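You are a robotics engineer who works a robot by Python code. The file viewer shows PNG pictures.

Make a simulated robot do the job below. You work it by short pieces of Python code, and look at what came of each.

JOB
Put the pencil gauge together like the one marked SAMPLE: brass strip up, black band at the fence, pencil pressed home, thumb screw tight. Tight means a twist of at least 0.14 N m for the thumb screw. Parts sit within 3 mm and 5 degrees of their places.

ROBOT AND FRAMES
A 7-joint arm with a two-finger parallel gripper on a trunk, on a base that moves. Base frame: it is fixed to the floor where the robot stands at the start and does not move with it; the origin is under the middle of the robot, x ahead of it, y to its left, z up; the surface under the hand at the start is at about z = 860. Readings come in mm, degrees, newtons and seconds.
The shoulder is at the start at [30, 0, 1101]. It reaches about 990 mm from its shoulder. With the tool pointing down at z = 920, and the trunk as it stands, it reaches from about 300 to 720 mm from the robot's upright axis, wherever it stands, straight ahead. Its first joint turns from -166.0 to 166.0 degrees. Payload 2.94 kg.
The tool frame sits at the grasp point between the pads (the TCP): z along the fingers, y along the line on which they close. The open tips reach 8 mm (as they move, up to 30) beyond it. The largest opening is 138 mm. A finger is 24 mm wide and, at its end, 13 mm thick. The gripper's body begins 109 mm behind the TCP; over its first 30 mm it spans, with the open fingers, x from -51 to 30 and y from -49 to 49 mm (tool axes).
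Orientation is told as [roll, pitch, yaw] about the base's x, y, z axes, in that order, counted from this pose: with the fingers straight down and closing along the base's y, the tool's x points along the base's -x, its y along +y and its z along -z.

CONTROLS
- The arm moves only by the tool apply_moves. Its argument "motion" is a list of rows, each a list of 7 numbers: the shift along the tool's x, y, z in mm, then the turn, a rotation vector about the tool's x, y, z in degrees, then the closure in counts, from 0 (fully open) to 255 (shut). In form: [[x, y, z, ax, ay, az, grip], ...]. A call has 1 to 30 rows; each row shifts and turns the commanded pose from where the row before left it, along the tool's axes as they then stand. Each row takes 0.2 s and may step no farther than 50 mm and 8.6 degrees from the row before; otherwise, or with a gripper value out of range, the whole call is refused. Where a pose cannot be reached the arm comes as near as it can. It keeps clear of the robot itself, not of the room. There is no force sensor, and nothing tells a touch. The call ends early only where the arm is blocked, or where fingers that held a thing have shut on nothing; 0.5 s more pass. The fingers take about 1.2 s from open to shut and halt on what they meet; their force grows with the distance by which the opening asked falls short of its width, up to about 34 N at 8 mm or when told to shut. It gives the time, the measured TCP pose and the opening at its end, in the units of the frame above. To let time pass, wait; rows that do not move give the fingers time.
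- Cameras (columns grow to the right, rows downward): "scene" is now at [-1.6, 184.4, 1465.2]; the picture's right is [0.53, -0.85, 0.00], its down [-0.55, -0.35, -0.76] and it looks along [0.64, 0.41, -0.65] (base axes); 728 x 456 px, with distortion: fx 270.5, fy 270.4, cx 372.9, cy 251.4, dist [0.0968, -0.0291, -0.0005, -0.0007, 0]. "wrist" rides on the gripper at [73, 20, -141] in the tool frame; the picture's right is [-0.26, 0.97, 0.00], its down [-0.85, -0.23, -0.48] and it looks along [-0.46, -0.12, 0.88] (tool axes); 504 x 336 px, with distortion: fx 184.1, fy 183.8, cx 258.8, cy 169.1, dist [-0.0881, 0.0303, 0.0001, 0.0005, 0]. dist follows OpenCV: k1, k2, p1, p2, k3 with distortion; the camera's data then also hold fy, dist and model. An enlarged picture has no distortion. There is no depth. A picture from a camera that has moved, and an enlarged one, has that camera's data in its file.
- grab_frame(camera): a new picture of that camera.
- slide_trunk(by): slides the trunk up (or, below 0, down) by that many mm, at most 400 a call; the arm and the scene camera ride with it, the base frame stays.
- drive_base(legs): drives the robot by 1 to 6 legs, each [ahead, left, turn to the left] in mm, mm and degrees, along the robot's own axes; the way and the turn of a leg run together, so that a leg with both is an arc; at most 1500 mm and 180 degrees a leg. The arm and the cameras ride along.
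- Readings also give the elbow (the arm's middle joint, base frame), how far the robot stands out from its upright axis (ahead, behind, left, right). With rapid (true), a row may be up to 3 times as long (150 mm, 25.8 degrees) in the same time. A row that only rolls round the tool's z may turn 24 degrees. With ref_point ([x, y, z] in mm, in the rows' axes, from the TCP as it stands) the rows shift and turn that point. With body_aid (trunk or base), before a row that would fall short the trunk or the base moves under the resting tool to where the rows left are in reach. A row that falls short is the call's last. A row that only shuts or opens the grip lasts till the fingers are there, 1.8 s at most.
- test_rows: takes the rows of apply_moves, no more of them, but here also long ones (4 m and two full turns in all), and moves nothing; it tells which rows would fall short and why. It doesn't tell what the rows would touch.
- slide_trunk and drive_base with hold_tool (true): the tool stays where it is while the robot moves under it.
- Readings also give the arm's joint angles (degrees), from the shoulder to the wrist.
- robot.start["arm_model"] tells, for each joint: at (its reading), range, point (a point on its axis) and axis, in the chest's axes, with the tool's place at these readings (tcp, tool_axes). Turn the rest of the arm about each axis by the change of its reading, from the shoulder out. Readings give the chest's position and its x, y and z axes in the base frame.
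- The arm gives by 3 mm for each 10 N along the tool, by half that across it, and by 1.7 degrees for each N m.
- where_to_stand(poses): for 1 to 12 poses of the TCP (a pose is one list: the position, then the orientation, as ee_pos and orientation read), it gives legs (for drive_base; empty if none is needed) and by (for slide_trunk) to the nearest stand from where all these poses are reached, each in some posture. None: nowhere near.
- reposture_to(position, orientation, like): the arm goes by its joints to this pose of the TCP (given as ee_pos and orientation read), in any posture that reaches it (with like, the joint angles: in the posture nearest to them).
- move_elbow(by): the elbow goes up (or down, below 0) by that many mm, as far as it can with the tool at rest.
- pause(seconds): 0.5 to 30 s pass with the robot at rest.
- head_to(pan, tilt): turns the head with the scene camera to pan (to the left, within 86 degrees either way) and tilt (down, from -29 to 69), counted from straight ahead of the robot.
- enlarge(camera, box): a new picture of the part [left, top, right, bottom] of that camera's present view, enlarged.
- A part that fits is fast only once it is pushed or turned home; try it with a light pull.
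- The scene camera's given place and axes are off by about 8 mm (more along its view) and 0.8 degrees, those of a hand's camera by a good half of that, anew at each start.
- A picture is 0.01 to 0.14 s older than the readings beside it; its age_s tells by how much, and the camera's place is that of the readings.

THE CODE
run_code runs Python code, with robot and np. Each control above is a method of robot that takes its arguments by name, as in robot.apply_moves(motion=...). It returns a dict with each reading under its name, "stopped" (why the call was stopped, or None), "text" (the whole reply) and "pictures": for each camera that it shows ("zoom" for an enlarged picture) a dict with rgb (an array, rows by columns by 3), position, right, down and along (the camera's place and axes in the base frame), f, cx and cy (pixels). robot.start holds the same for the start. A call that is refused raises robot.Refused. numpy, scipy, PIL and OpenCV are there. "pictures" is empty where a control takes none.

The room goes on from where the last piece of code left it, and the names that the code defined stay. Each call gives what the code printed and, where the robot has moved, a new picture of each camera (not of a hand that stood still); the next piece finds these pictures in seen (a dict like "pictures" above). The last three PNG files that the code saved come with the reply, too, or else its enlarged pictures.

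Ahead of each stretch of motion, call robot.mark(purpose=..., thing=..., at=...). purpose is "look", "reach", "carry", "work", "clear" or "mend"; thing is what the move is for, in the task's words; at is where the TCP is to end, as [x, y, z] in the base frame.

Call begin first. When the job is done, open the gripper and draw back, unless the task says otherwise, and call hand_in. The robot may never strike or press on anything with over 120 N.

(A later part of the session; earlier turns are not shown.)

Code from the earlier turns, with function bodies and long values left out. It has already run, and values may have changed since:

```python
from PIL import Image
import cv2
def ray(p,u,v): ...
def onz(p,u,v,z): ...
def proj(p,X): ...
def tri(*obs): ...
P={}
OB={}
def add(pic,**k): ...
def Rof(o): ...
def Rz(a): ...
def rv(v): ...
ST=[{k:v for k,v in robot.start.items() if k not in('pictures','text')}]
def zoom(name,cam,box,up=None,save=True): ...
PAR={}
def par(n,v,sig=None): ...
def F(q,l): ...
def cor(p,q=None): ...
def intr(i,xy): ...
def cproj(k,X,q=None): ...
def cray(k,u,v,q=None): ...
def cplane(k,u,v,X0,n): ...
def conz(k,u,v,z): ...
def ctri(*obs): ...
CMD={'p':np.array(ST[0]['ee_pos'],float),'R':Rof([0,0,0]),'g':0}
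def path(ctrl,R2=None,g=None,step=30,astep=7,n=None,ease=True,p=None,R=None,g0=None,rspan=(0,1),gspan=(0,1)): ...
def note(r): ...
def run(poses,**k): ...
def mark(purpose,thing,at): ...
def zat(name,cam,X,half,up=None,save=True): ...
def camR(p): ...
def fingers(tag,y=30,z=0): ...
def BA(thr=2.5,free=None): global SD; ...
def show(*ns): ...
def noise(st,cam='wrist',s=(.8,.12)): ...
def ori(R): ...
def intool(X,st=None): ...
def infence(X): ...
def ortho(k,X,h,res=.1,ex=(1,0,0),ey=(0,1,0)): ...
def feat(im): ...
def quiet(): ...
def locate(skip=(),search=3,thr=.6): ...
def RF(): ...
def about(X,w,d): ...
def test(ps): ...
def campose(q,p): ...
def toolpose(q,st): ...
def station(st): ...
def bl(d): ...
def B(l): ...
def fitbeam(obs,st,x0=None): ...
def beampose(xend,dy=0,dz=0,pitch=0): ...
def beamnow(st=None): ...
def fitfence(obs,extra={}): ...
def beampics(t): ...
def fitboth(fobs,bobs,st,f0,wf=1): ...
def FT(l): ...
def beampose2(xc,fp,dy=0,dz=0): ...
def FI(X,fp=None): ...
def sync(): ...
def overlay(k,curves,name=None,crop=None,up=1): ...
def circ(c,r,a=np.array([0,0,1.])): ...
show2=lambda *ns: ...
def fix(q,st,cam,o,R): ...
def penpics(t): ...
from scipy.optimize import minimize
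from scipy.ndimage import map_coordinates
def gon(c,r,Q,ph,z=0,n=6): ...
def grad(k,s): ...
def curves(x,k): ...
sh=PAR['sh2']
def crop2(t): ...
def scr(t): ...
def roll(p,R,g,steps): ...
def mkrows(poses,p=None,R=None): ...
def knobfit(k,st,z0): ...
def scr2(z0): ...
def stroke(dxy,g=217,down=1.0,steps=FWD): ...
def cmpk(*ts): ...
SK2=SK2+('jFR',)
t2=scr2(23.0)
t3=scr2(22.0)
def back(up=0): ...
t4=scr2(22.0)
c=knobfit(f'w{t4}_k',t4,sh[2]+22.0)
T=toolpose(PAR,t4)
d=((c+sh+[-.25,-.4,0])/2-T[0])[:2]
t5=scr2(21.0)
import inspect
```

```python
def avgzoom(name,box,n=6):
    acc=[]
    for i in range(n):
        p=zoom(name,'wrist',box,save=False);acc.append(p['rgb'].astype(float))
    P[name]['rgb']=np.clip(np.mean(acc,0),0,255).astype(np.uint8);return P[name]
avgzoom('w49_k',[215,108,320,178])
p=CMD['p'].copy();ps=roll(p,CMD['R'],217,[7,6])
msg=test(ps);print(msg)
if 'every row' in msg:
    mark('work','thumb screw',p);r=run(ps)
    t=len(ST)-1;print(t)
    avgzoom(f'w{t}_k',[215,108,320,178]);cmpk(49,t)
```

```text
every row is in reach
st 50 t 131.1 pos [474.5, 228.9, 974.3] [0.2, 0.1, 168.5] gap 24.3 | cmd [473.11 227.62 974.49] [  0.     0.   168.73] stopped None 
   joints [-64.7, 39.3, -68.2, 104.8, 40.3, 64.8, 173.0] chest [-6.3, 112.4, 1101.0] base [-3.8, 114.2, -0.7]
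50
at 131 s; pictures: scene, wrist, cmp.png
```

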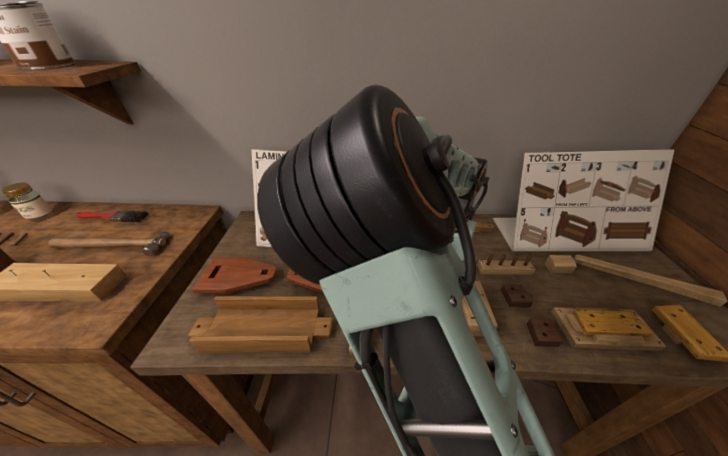

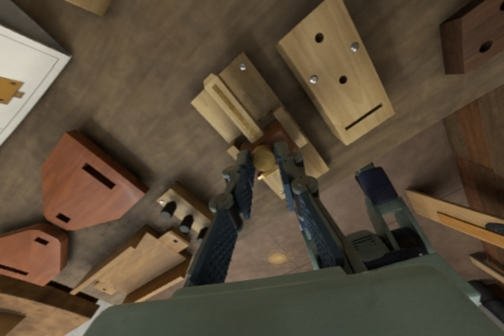

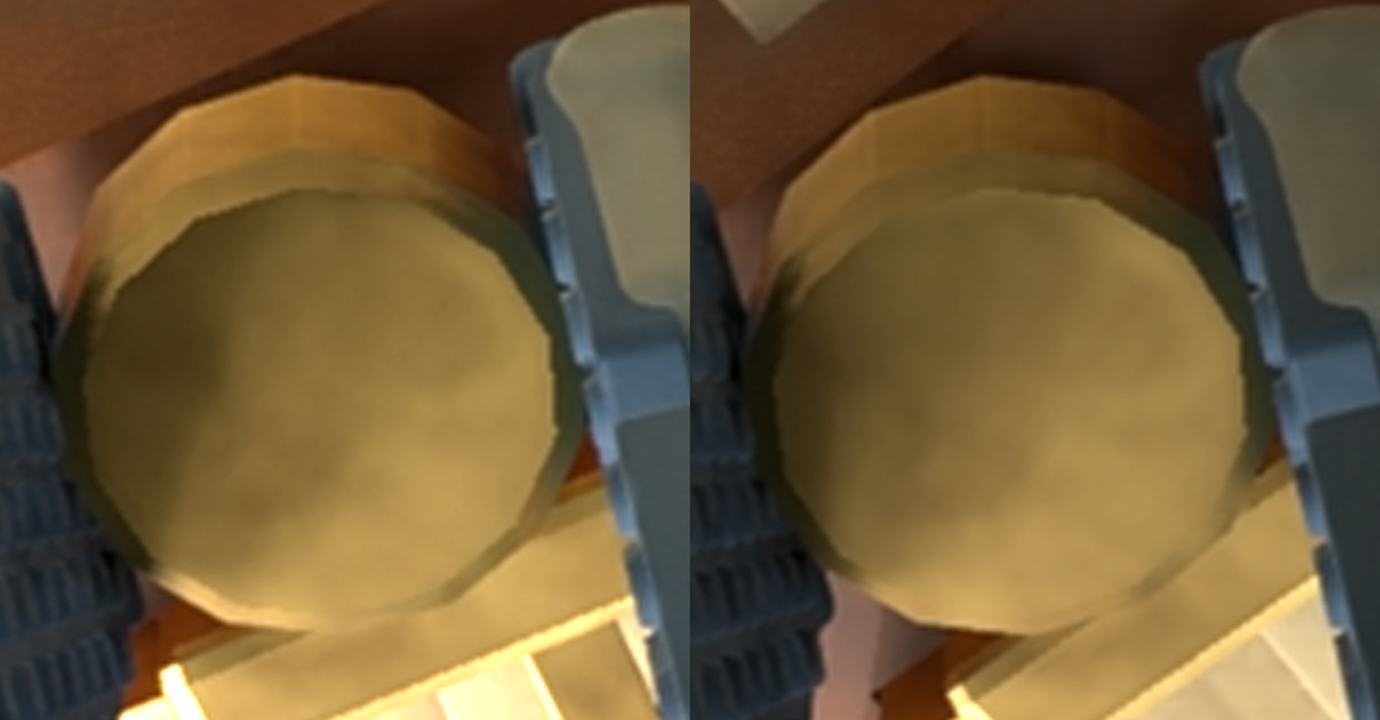

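```python
p=CMD['p'].copy();R=CMD['R'];p1=p+[0,0,.5];R1=R@rv([0,0,-7])
ps=[(p,R,191),(p1,R1,191)]+roll(p1,R1,191,[-18.8]+[-23.9]*14+[-12.6])
msg=test(ps);assert 'every row' in msg,msg
mark('work','thumb screw',p1);run(ps)
t6=scr2(21.0);avgzoom(f'w{t6}_k',[215,108,320,178]);cmpk(50,t6)
zat('s_now','scene',F(PAR,[10,0,0]),60)
```

```text
st 51 t 135.3 pos [474.6, 229.1, 974.4] [0.4, 0.2, -178.2] gap 34.7 | cmd [473.11 227.62 974.99] [   0.      0.   -178.27] stopped None 
   joints [-9.4, 21.3, 7.3, 104.9, -3.9, 53.9, -163.9] chest [-6.5, 112.6, 1101.0] base [-3.8, 114.2, -0.7]
[('hscL', 0.74), ('hscR', 0.75), ('jscF', 0.7), ('hBR', 0.95), ('b3', 0.69), ('b4', 0.65), ('jBL', 0.94)]
cost 433.55679306526014 rms 0.6468061082974652 [('mBR', 'w_fence', [-3.6, 0.0]), ('hscL', 'L40_hscL', [-0.1, -3.2]), ('hscL', 'L42_hscL', [0.4, -2.7]), ('hscL', 'L47_hscL', [-0.1, -2.5]), ('hscL', 'L49_hscL', [0.2, -2.7]), ('hscL', 'L51_hscL', [-0.2, -3.2]), ('hBR', 'L45_hBR', [-0.2, 3.2]), ('hBR', 'L48_hBR', [0.0, 2.6]), ('hBR', 'L49_hBR', [0.3, 2.6]), ('jscF', 'w_jig', [-0.0, 2.8])]
tool [473.43 228.15 974.62] [   0.38    0.32 -178.08] minus cmd [ 0.32  0.53 -0.38]
TCP above fence [-0.54 -0.35 40.52]
knob [-0.45 -0.86 21.  ] phase 10.697613089962516 in tool [-0.03  0.38 19.53]
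at 135 s; pictures: scene, wrist, cmp.png, s_now.png
```

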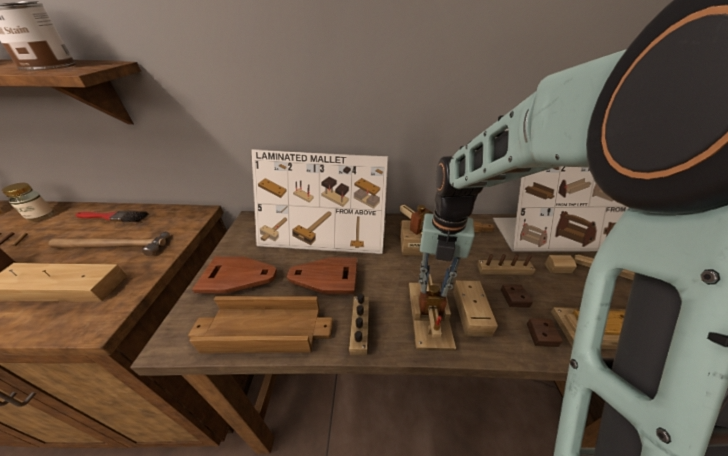

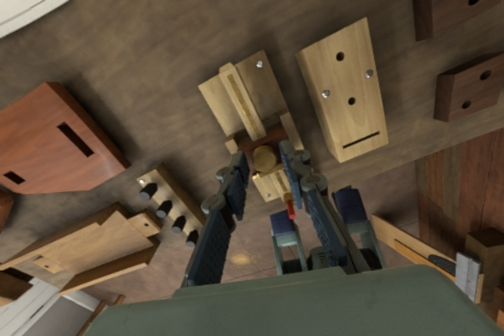

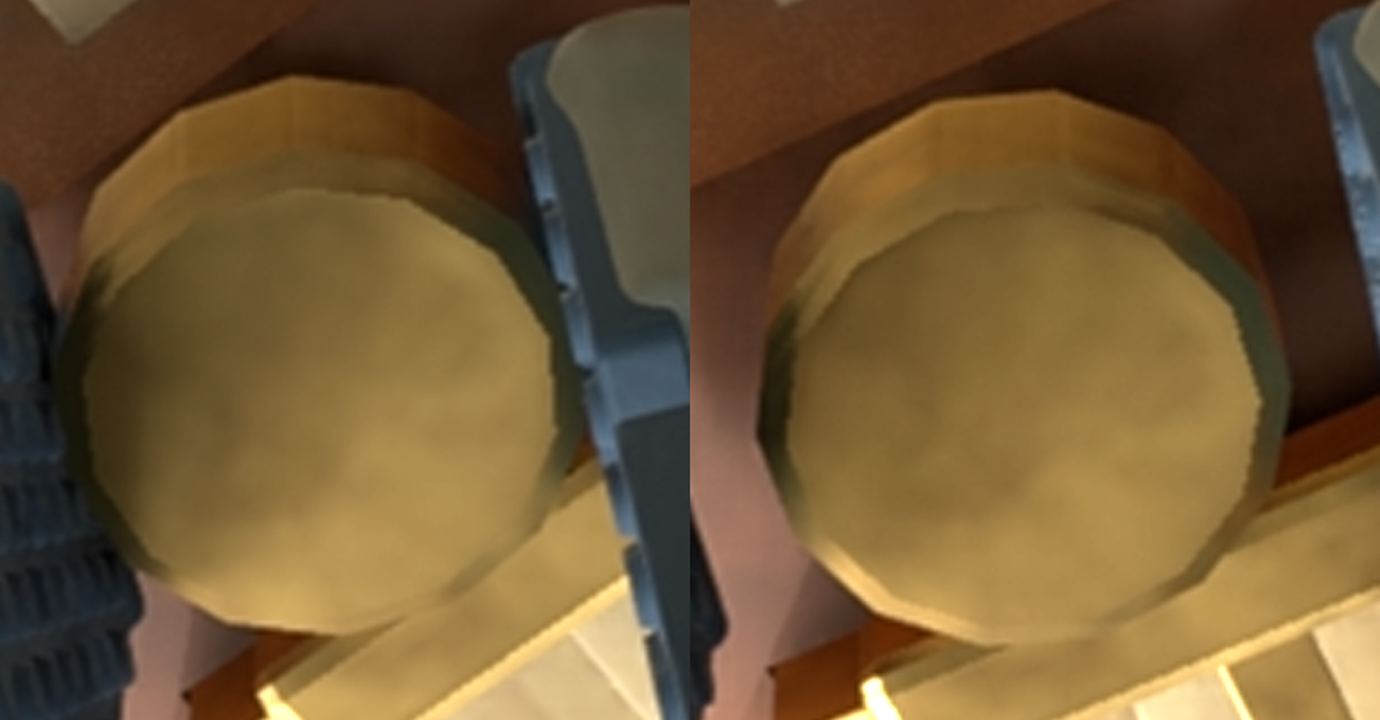

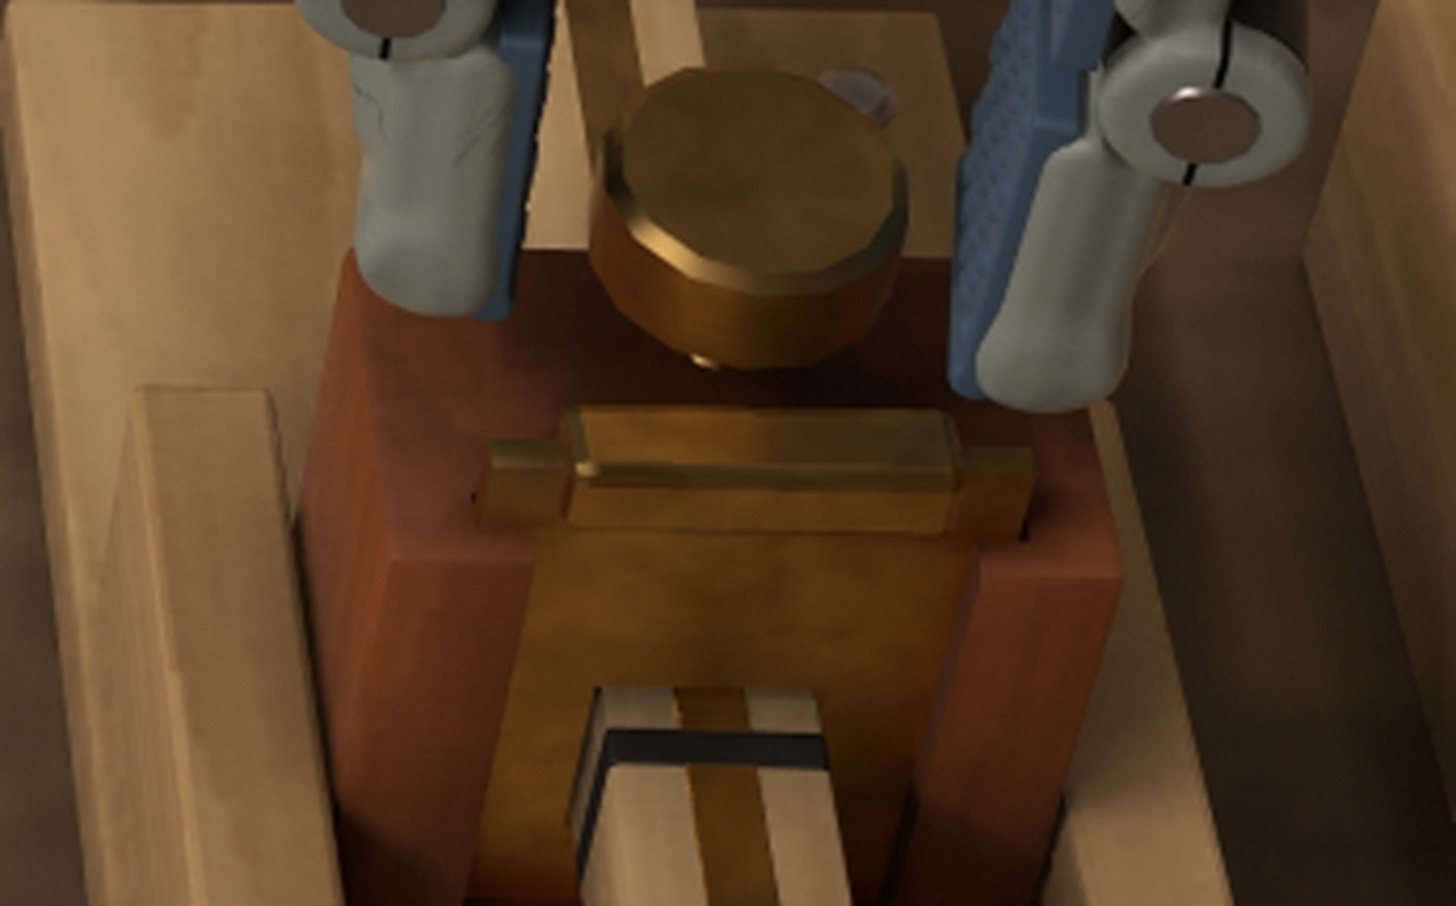

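```python
stroke([0.1,-0.2],g=217,down=.4,steps=[15,22,22,22,22,22,22,17,9])
t7=len(ST)-1;avgzoom(f'w{t7}_k',[215,108,320,178]);cmpk(t6,t7)
```

```text
st 52 t 138.7 pos [475.0, 228.6, 974.7] [-0.2, 0.1, 1.7] gap 25.2 | cmd [473.21 227.42 974.59] [0.   0.   1.73] stopped None 
   joints [-37.7, 23.4, -27.9, 104.7, 12.8, 55.0, 2.2] chest [-6.4, 112.6, 1101.1] base [-3.8, 114.1, -0.7]
at 139 s; pictures: scene, wrist, cmp.png
```

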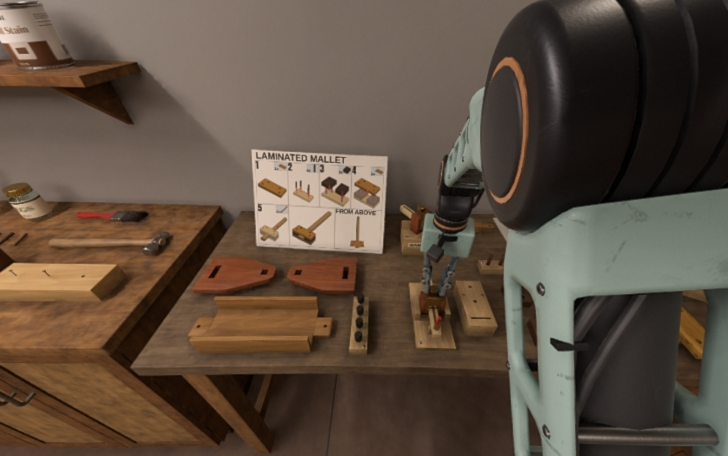

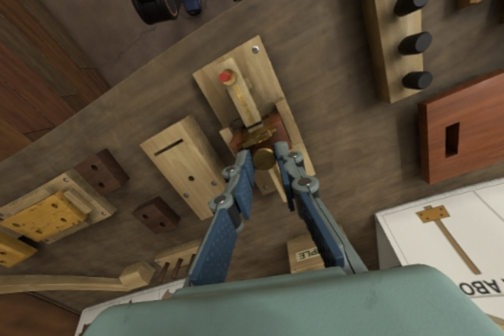

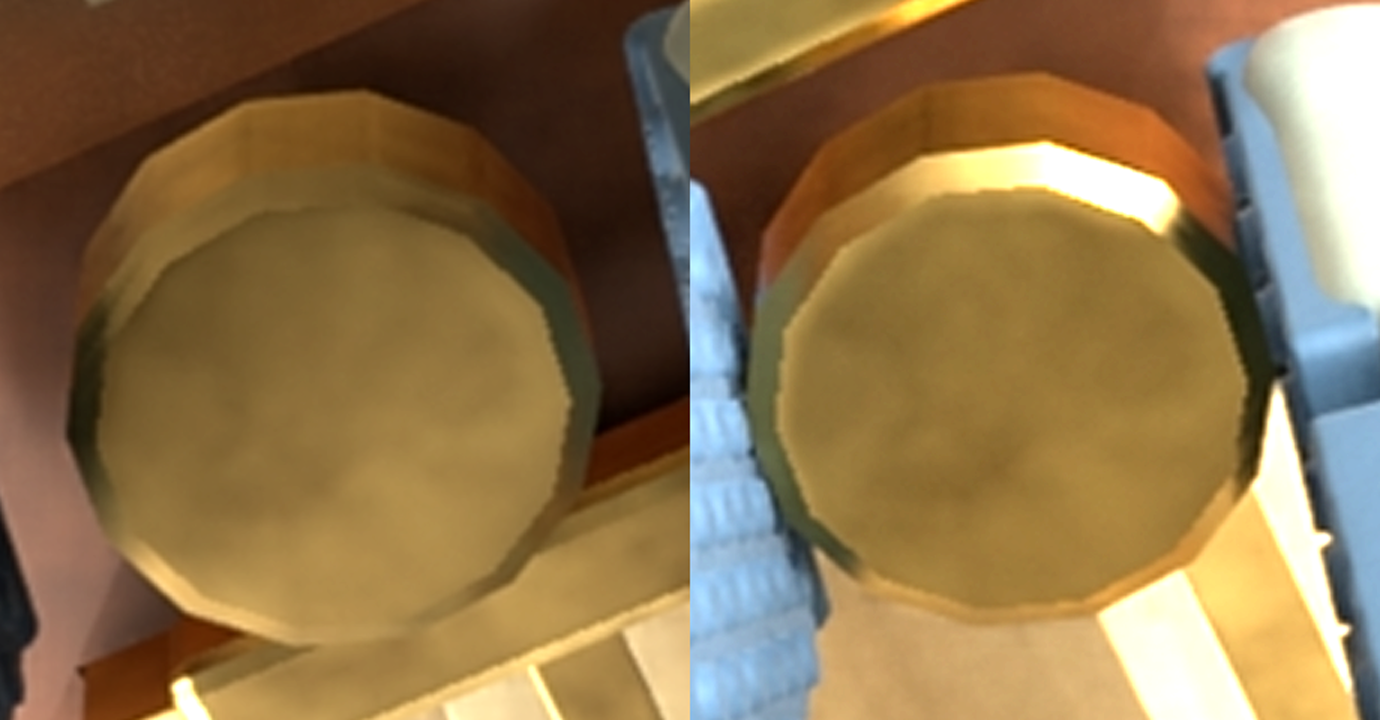

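```python
p=CMD['p']-[0,0,.2];ps=roll(p,CMD['R'],217,[8,16,22,22,22,22,22,20,16,8,2])
msg=test(ps);assert 'every row' in msg,msg
mark('work','thumb screw',p);r=run(ps)
t8=len(ST)-1;avgzoom(f'w{t8}_k',[215,108,320,178]);cmpk(t6,t8)
```

```text
st 53 t 141.2 pos [475.1, 228.6, 974.4] [0.1, -0.1, -177.9] gap 24.0 | cmd [473.21 227.42 974.39] [   0.      0.   -178.27] stopped None 
   joints [-63.9, 38.2, -66.7, 104.7, 39.0, 64.1, 160.6] chest [-6.4, 112.6, 1100.5] base [-3.8, 114.2, -0.7]
at 141 s; pictures: scene, wrist, cmp.png
```

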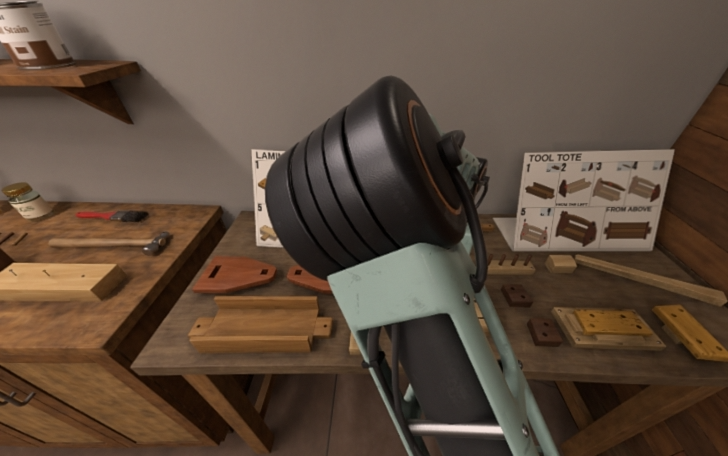

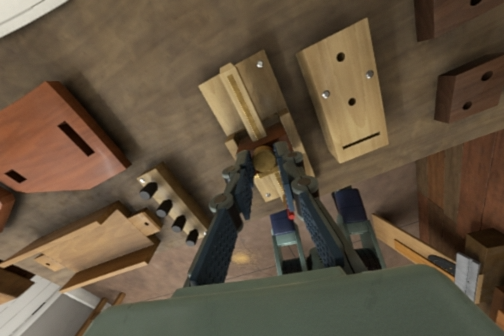

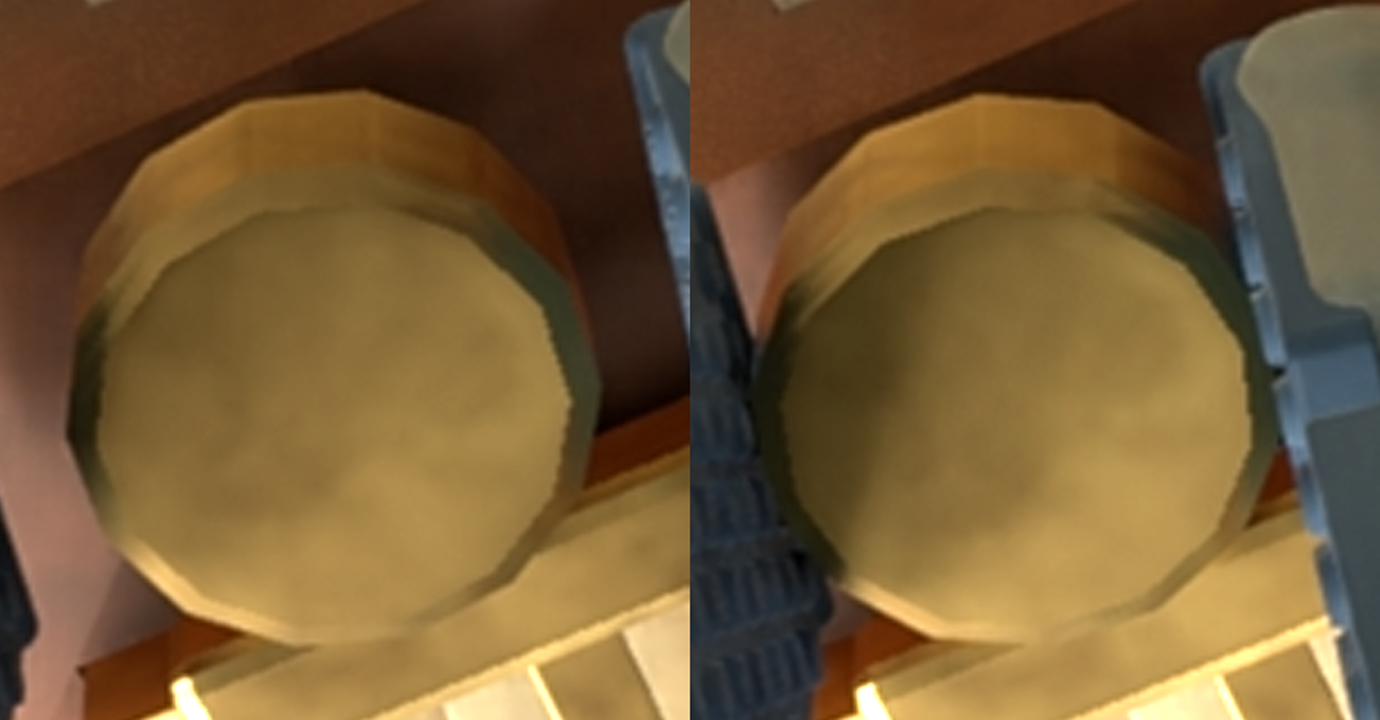

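```python
T=locate(skip=SK2);print('TCP above fence',T[0]-sh)
print(ST[-1]["joints allow a turn about the tool's z of"])
from scipy.ndimage import gaussian_filter
def poly(c,r,z,ph,n=14,m=8):
    a=np.radians(ph+np.arange(n+1)*360/n);V=np.c_[c[0]+r*np.cos(a),c[1]+r*np.sin(a),np.full(n+1,z)]
    return np.vstack([V[i]+(V[i+1]-V[i])*u for i in range(n) for u in np.arange(m)/m])
def kfit14(k,z,r0=10.97):
    Gs=grad(k,1.5);Gs=np.sqrt(Gs);best=None
    f=lambda x:-map_coordinates(Gs,cproj(k,poly(x[:2],x[3],z,x[2]))[:,::-1].T,order=1).mean()
    for dx in(-1,-.5,0,.5):
      for dy in (-1,-.4,.2):
       for ph in(0,8.5,17):
        x=np.r_[sh[0]+dx,sh[1]+dy,ph,r0];s=minimize(f,x,method='Nelder-Mead',options=dict(initial_simplex=np.vstack([x,x+np.diag([.3,.3,3,.1])])))
        if abs(s.x[3]-r0)<.45 and (best is None or s.fun<best.fun): best=s
    return best.x
def topface(k,x,z,R=9.5,n=191):
    g=np.linspace(-R,R,n);X,Y=np.meshgrid(g,g);pts=np.c_[x[0]+X.ravel(),x[1]+Y.ravel(),np.full(n*n,z)]
    a=map_coordinates(P[k]['rgb'].astype(float).mean(2),cproj(k,pts)[:,::-1].T,order=1).reshape(n,n)
    M=(X**2+Y**2<R*R).astype(float);a=np.log(a+1)
    sm=lambda s:gaussian_filter(a*M,s)/np.maximum(gaussian_filter(M,s),1e-6)
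    return (sm(2.5)-sm(12))*M
def relrot(A,B):
    n=A.shape[0];sc=[]
    for d in range(-180,180):
        Ar=cv2.warpAffine(A,cv2.getRotationMatrix2D(((n-1)/2,(n-1)/2),d,1),(n,n));sc.append((Ar*B).sum()/np.sqrt((Ar**2).sum()*(B**2).sum()))
    sc=np.array(sc);i=sc.argmax();return i-180,round(sc[i],2)   # + = clockwise from above
KF={}
for t,z in[(48,22),(49,21),(50,21),(51,21),(53,20)]:
    k=f'w{t}_k';x=kfit14(k,sh[2]+z);KF[t]=topface(k,x,sh[2]+z);print(t,x[:2]-sh[:2],'ph',round(x[2]%(360/14),1),'r',round(x[3],2))
for a,b in[(48,49),(49,50),(50,51),(51,53)]: print(a,b,relrot(KF[a],KF[b]))
Image.fromarray(np.clip(np.hstack([KF[t] for t in KF])*3000+128,0,255).astype(np.uint8)).resize((1500,300)).save('tex.png')
```

```text
[('hscL', 0.75), ('hscR', 0.74), ('jscF', 0.71), ('hBR', 0.95), ('jBL', 0.94)]
cost 443.643712001798 rms 0.6506181639142663 [('mBR', 'w_fence', [-3.6, 0.0]), ('hscL', 'L40_hscL', [-0.1, -3.2]), ('hscL', 'L42_hscL', [0.4, -2.7]), ('hscL', 'L47_hscL', [-0.1, -2.5]), ('hscL', 'L49_hscL', [0.2, -2.7]), ('hscL', 'L51_hscL', [-0.2, -3.2]), ('hBR', 'L45_hBR', [-0.2, 3.2]), ('hBR', 'L48_hBR', [0.0, 2.6]), ('hBR', 'L49_hBR', [0.3, 2.6]), ('jscF', 'w_jig', [-0.0, 2.8])]
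tool [474.07 227.56 974.69] [   0.01    0.06 -177.92] minus cmd [0.86 0.14 0.3 ]
TCP above fence [ 0.1  -0.94 40.59]
[30.0, -360.0]
48 [-0.48 -0.61] ph 15.0 r 11.04
49 [ 0.21 -0.69] ph 18.4 r 11.06
50 [ 0.49 -1.57] ph 5.2 r 11.02
51 [-0.47 -0.87] ph 6.0 r 11.05
53 [-0.45 -0.95] ph 21.5 r 11.06
48 49 (np.int64(-5), np.float64(0.62))
49 50 (np.int64(15), np.float64(0.39))
50 51 (np.int64(0), np.float64(0.72))
51 53 (np.int64(-16), np.float64(0.68))
at 141 s; pictures: tex.png
```

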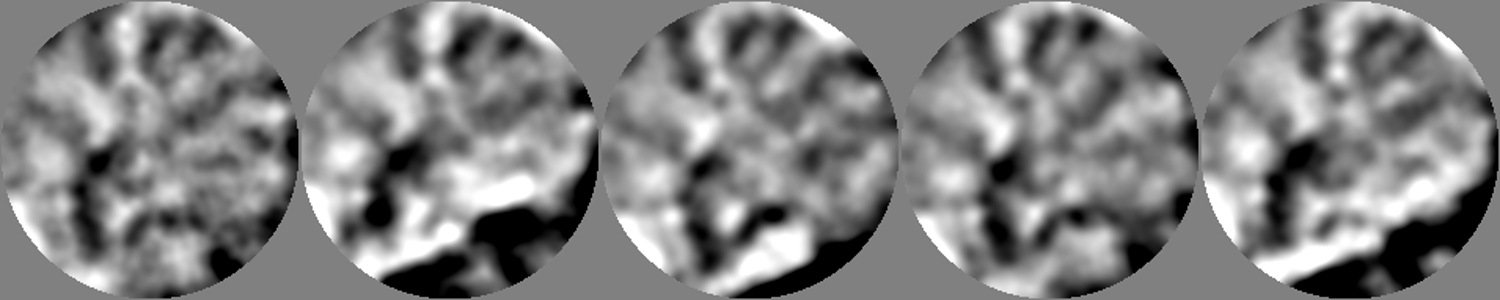

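```python
p=CMD['p'].copy();ps=roll(p,CMD['R'],217,[7,8,5,2])
msg=test(ps);assert 'every row' in msg,msg
mark('work','thumb screw',p);r=run(ps)
t9=len(ST)-1;avgzoom(f'w{t9}_k',[215,108,320,178]);cmpk(t8,t9)
T=locate(skip=SK2);print('TCP above fence',T[0]-sh)
k=f'w{t9}_k';x=kfit14(k,sh[2]+20);KF[t9]=topface(k,x,sh[2]+20);print(x[:2]-sh[:2],'ph',round(x[2]%(360/14),1),'r',round(x[3],2));print(relrot(KF[t8],KF[t9]))
```

```text
st 54 t 142.3 pos [475.1, 228.8, 973.8] [0.0, 0.3, 160.2] gap 25.3 | cmd [473.21 227.42 974.39] [  0.     0.   159.73] stopped None 
   joints [-69.2, 51.0, -81.2, 104.9, 53.1, 73.7, 172.1] chest [-6.3, 112.7, 1101.4] base [-3.8, 114.2, -0.7]
[('hscL', 0.76), ('hscR', 0.76), ('jBL', 0.94)]
cost 453.26268088744115 rms 0.6532245260282302 [('mBR', 'w_fence', [-3.6, 0.0]), ('hscL', 'L40_hscL', [-0.1, -3.2]), ('hscL', 'L42_hscL', [0.4, -2.7]), ('hscL', 'L47_hscL', [-0.1, -2.5]), ('hscL', 'L49_hscL', [0.2, -2.7]), ('hscL', 'L51_hscL', [-0.2, -3.2]), ('hBR', 'L45_hBR', [-0.2, 3.2]), ('hBR', 'L48_hBR', [0.0, 2.6]), ('hBR', 'L49_hBR', [0.3, 2.6]), ('jscF', 'w_jig', [-0.0, 2.8])]
tool [474.81 227.36 975.39] [ -0.08   0.21 160.18] minus cmd [ 1.61 -0.05  0.99]
TCP above fence [ 0.84 -1.14 41.29]
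[-0.34 -0.68] ph 11.9 r 11.1
(np.int64(10), np.float64(0.82))
at 142 s; pictures: scene, wrist, cmp.png
```

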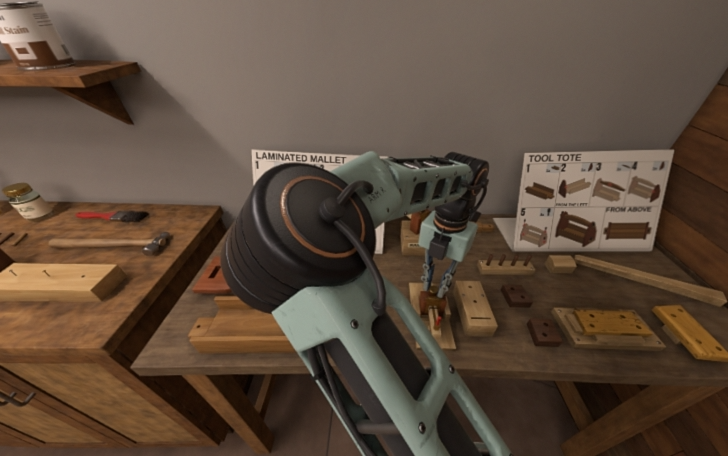

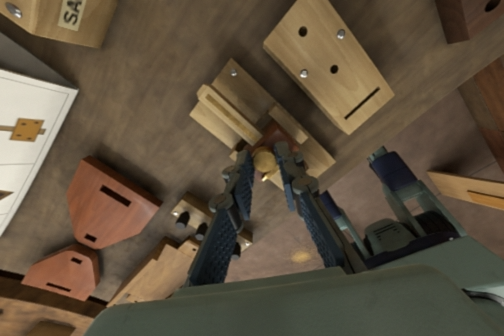

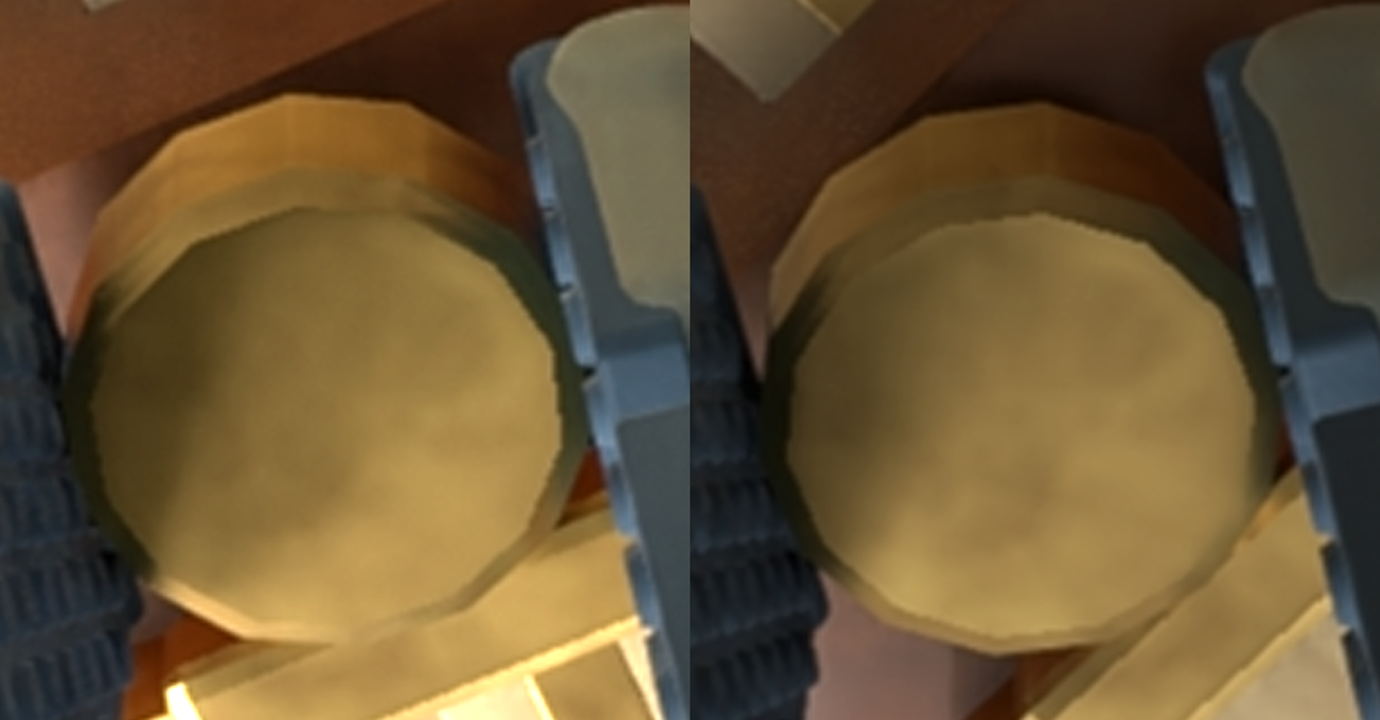

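```python
p=CMD['p'].copy();R=CMD['R'];p1=p+[-.1,.2,-.1]
ps=[(p,R,191)]+roll(p1,R,191,[-7,-20,-23,-23,-14,-5.7])
Rb=ps[-1][1]
ps+=[(p1,Rb,228),(p1,Rb,228)]+roll(p1,Rb,228,[5,9,10,10,8,3])
msg=test(ps);assert 'every row' in msg,msg
mark('work','thumb screw',p1);r=run(ps)
t10=len(ST)-1;avgzoom(f'w{t10}_k',[215,108,320,178]);cmpk(t9,t10)
T=locate(skip=SK2);print('TCP above fence',T[0]-sh)
k=f'w{t10}_k';x=kfit14(k,sh[2]+20);KF[t10]=topface(k,x,sh[2]+20);print(x[:2]-sh[:2],'ph',round(x[2]%(360/14),1),'r',round(x[3],2));print(relrot(KF[t9],KF[t10]),relrot(KF[51],KF[t10]),relrot(KF[51],KF[t9]))
Image.fromarray(np.clip(np.hstack([KF[t] for t in (51,t8,t9,t10)])*3000+128,0,255).astype(np.uint8)).resize((1200,300)).save('tex.png')
print(ST[-1]["joints allow a turn about the tool's z of"])
```

```text
st 55 t 146.7 pos [474.5, 228.8, 974.8] [0.3, 0.0, -152.1] gap 24.9 | cmd [473.11 227.62 974.29] [   0.      0.   -152.57] stopped None 
   joints [-67.0, 43.4, -73.3, 104.8, 45.1, 67.7, 130.2] chest [-6.5, 112.5, 1101.2] base [-3.8, 114.2, -0.7]
[('hscL', 0.74), ('hscR', 0.77), ('hBR', 0.95), ('b1', 0.72), ('b2', 0.68), ('b3', 0.73), ('b4', 0.7), ('jBL', 0.94)]
cost 459.06517612437153 rms 0.6541880384027691 [('mBR', 'w_fence', [-3.6, 0.0]), ('hscL', 'L40_hscL', [-0.1, -3.2]), ('hscL', 'L42_hscL', [0.4, -2.7]), ('hscL', 'L47_hscL', [-0.1, -2.5]), ('hscL', 'L49_hscL', [0.2, -2.7]), ('hscL', 'L51_hscL', [-0.2, -3.2]), ('hBR', 'L45_hBR', [-0.2, 3.2]), ('hBR', 'L48_hBR', [0.0, 2.6]), ('hBR', 'L49_hBR', [0.3, 2.6]), ('jscF', 'w_jig', [-0.0, 2.8])]
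tool [473.73 227.82 974.83] [   0.12    0.03 -152.11] minus cmd [0.62 0.21 0.54]
TCP above fence [-0.24 -0.68 40.73]
[-0.6  -0.93] ph 3.8 r 11.05
(np.int64(8), np.float64(0.54)) (np.int64(2), np.float64(0.64)) (np.int64(-7), np.float64(0.78))
[50.0, -340.0]
at 147 s; pictures: scene, wrist, cmp.png, tex.png
```

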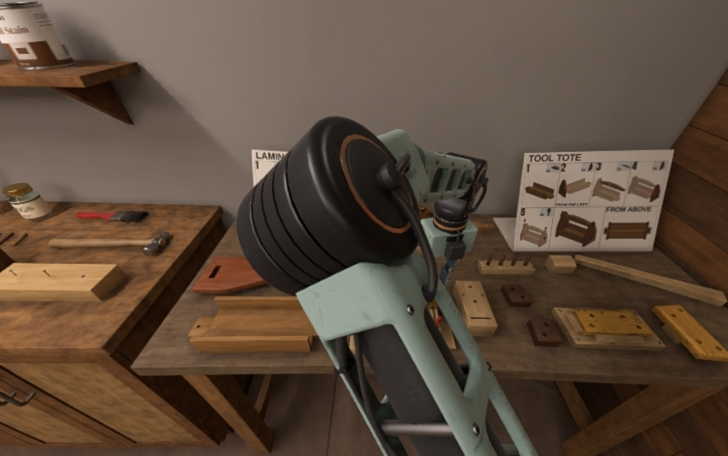

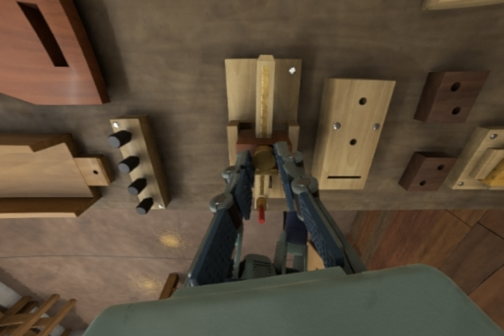

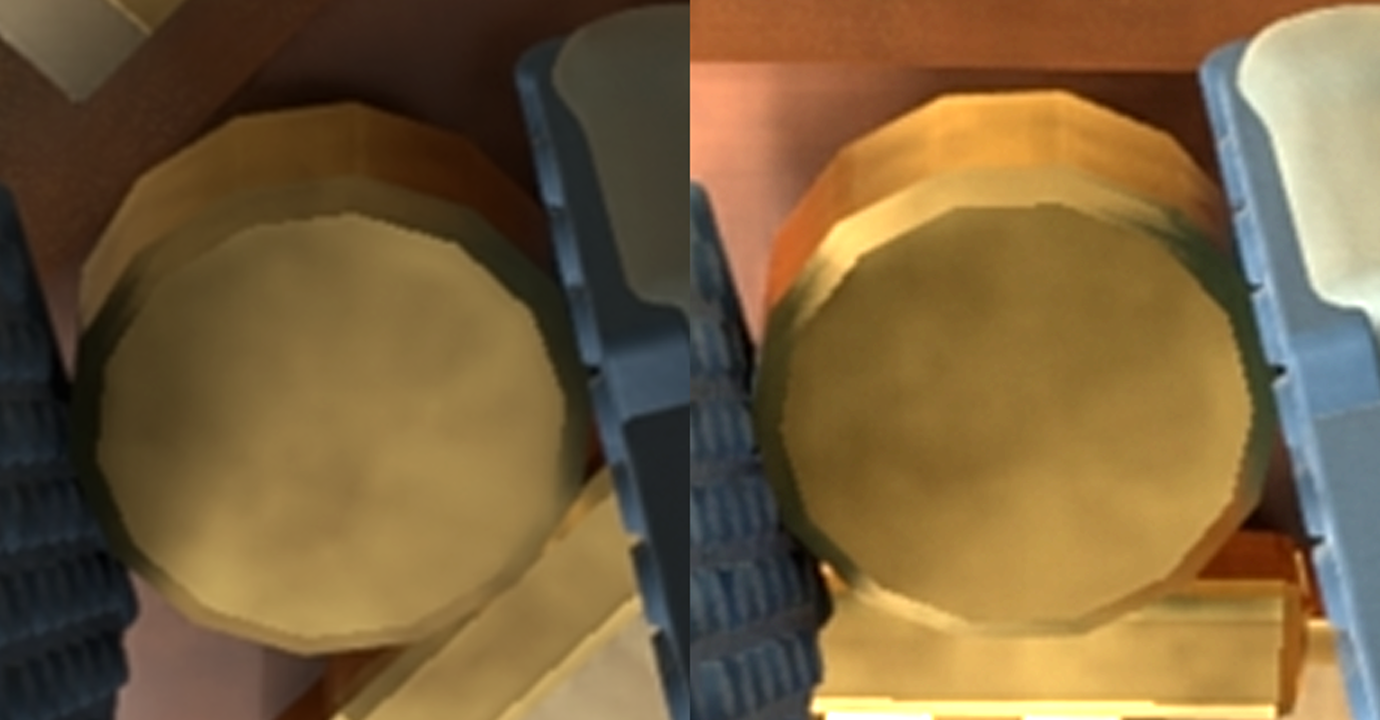

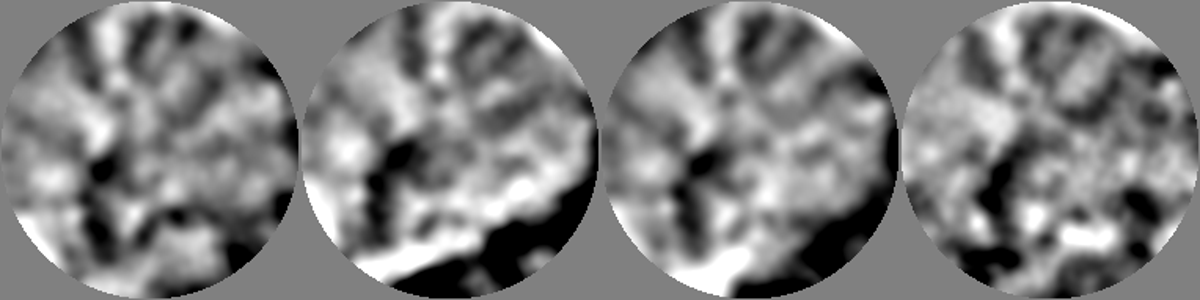

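```python
p=CMD['p'].copy();R=CMD['R']
pts=[[0,0,0],[0,0,6],[0,0,22],[-2,0,46],[-12,-2,74],[-32,-6,98],[-58,-12,116],[-84,-17,126],[-102,-20,130],[-110,-22,131]]
gs=[185,170,155,140,125,110,100,100,100,100]
ps=[(p+np.array(d,float),R,g) for d,g in zip(pts,gs)]
msg=test(ps);print(msg)
if 'every row' in msg:
    mark('clear','thumb screw',ps[-1][0]);run(ps)
    zat('fin_w','wrist',F(PAR,[20,0,-20]),170)
    zat('fin_s','scene',F(PAR,[0,0,-20]),130)
```

```text
every row is in reach
st 56 t 149.3 pos [364.4, 206.4, 1104.9] [0.3, 0.3, -152.6] gap 84.0 | cmd [ 363.11  205.62 1105.29] [   0.      0.   -152.57] stopped None 
   joints [-100.8, 31.2, -108.0, 113.2, 30.0, 78.6, 135.8] chest [-6.4, 112.6, 1101.3] base [-3.8, 114.2, -0.7]
at 149 s; pictures: scene, wrist, fin_w.png, fin_s.png
```

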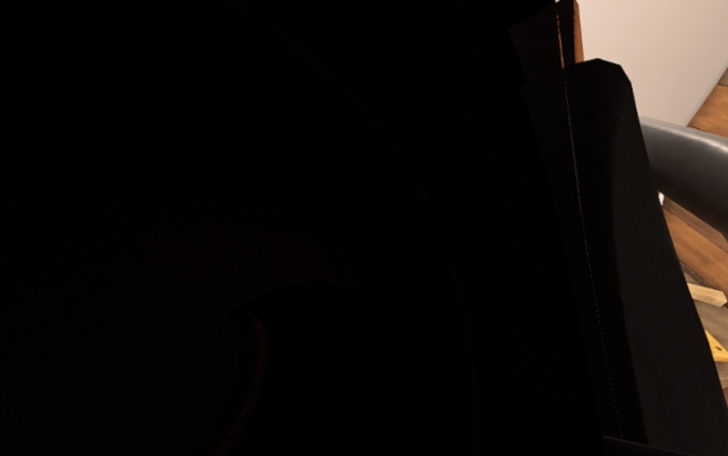

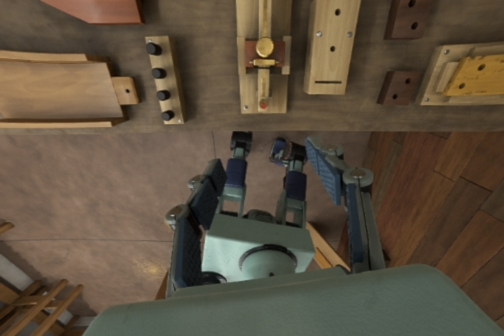

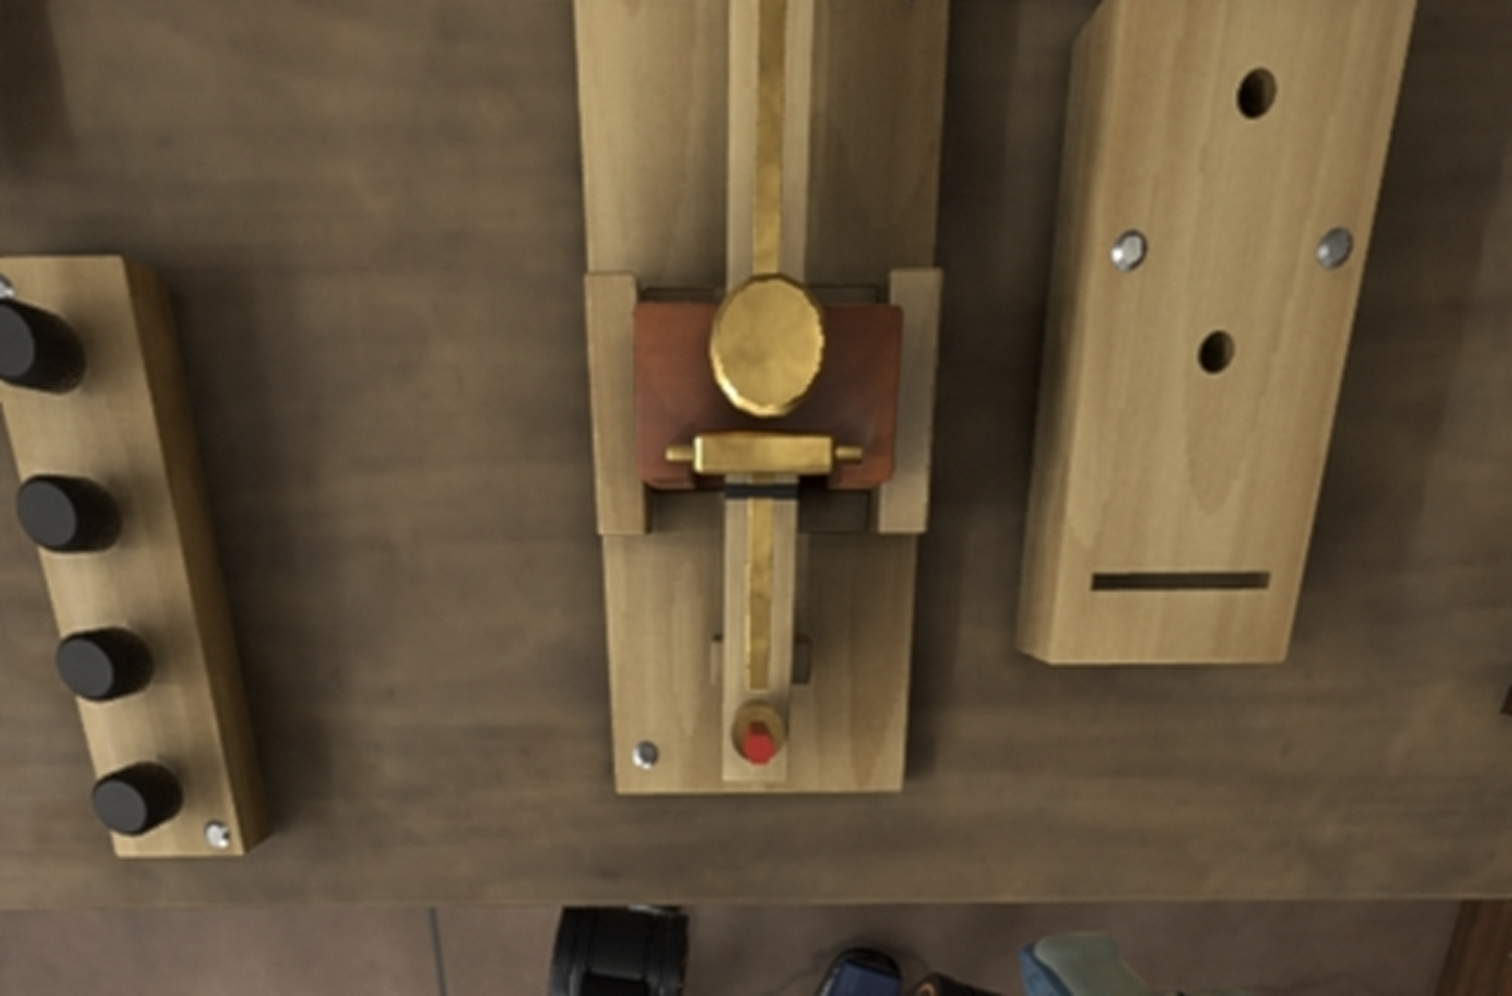

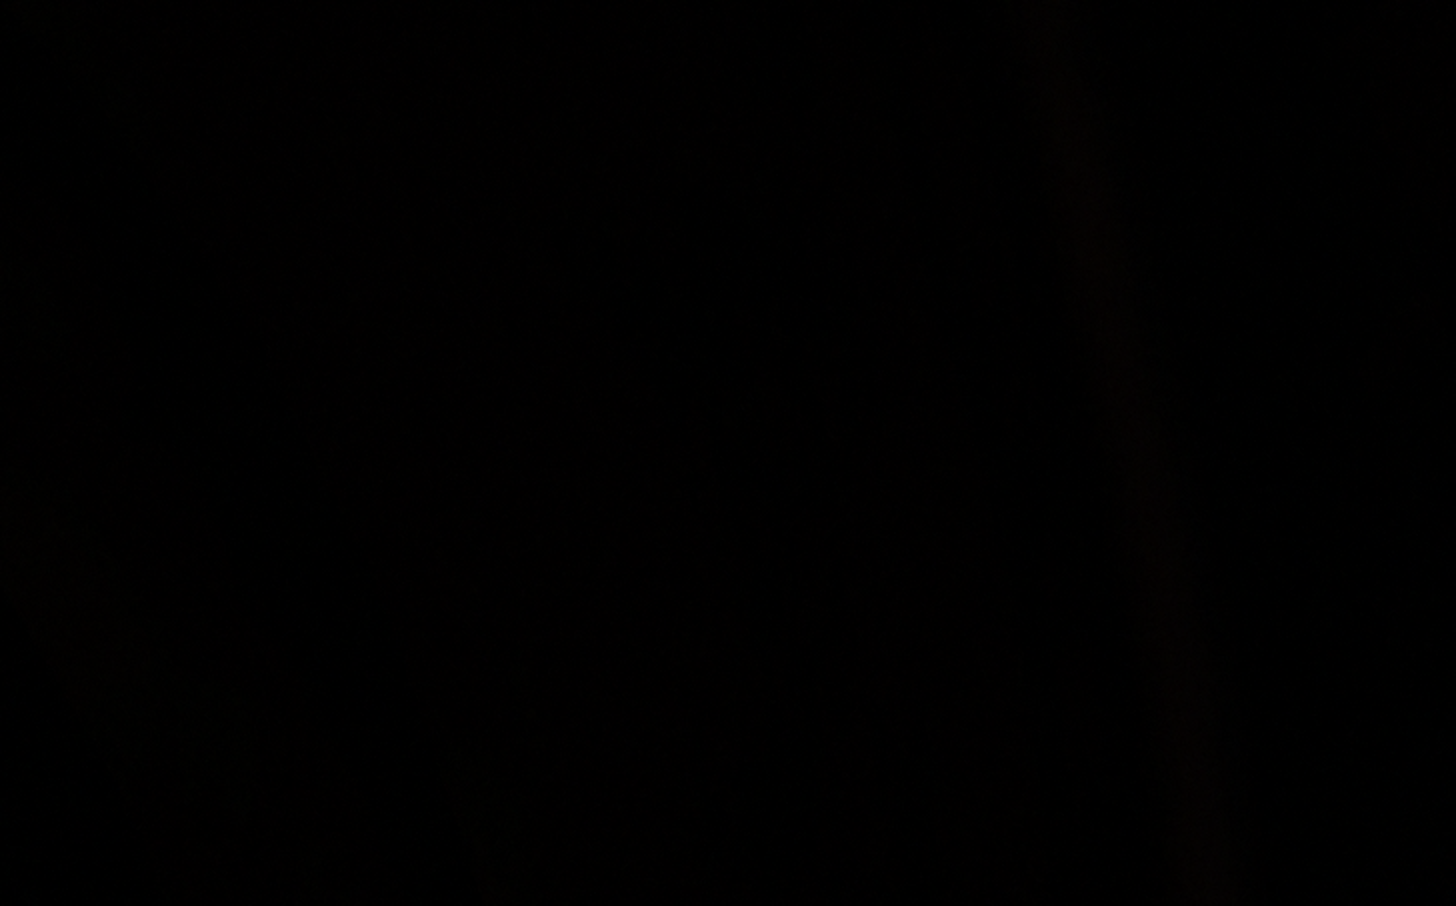

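```python
s=ST[-1];print(s['elbow'],s['head pan, tilt'],s['ee_pos'],s['orientation'],s['stopped'])
g=robot.grab_frame(camera='scene')['pictures']['scene'];print(g['position'],g['along'],np.linalg.norm(g['position']-np.array(s['elbow'])))
print(P['s51']['position'],P['s51']['along'])
zat('fin_band','wrist',F(PAR,[5,0,-10]),60)
zat('fin_pen','wrist',F(PAR,[-55,0,-10]),45)
X=F(PAR,[0,0,-25]);print(campose(PAR,P['fin_band'])[0],infence(campose(PAR,P['fin_band'])[0]))
```

```text
[23.5, 291.3, 1415.9] [14.9, 42.1] [364.4, 206.4, 1104.9] [0.3, 0.3, -152.6] None
[   3.5  270.4 1462.7] [ 0.72  0.18 -0.67] 55.01863320730529
[   3.5  270.4 1462.4] [ 0.72  0.18 -0.67]
[ 439.07  227.02 1247.2 ] [-10.34   7.06 313.03]
at 149 s; pictures: fin_band.png, fin_pen.png
```

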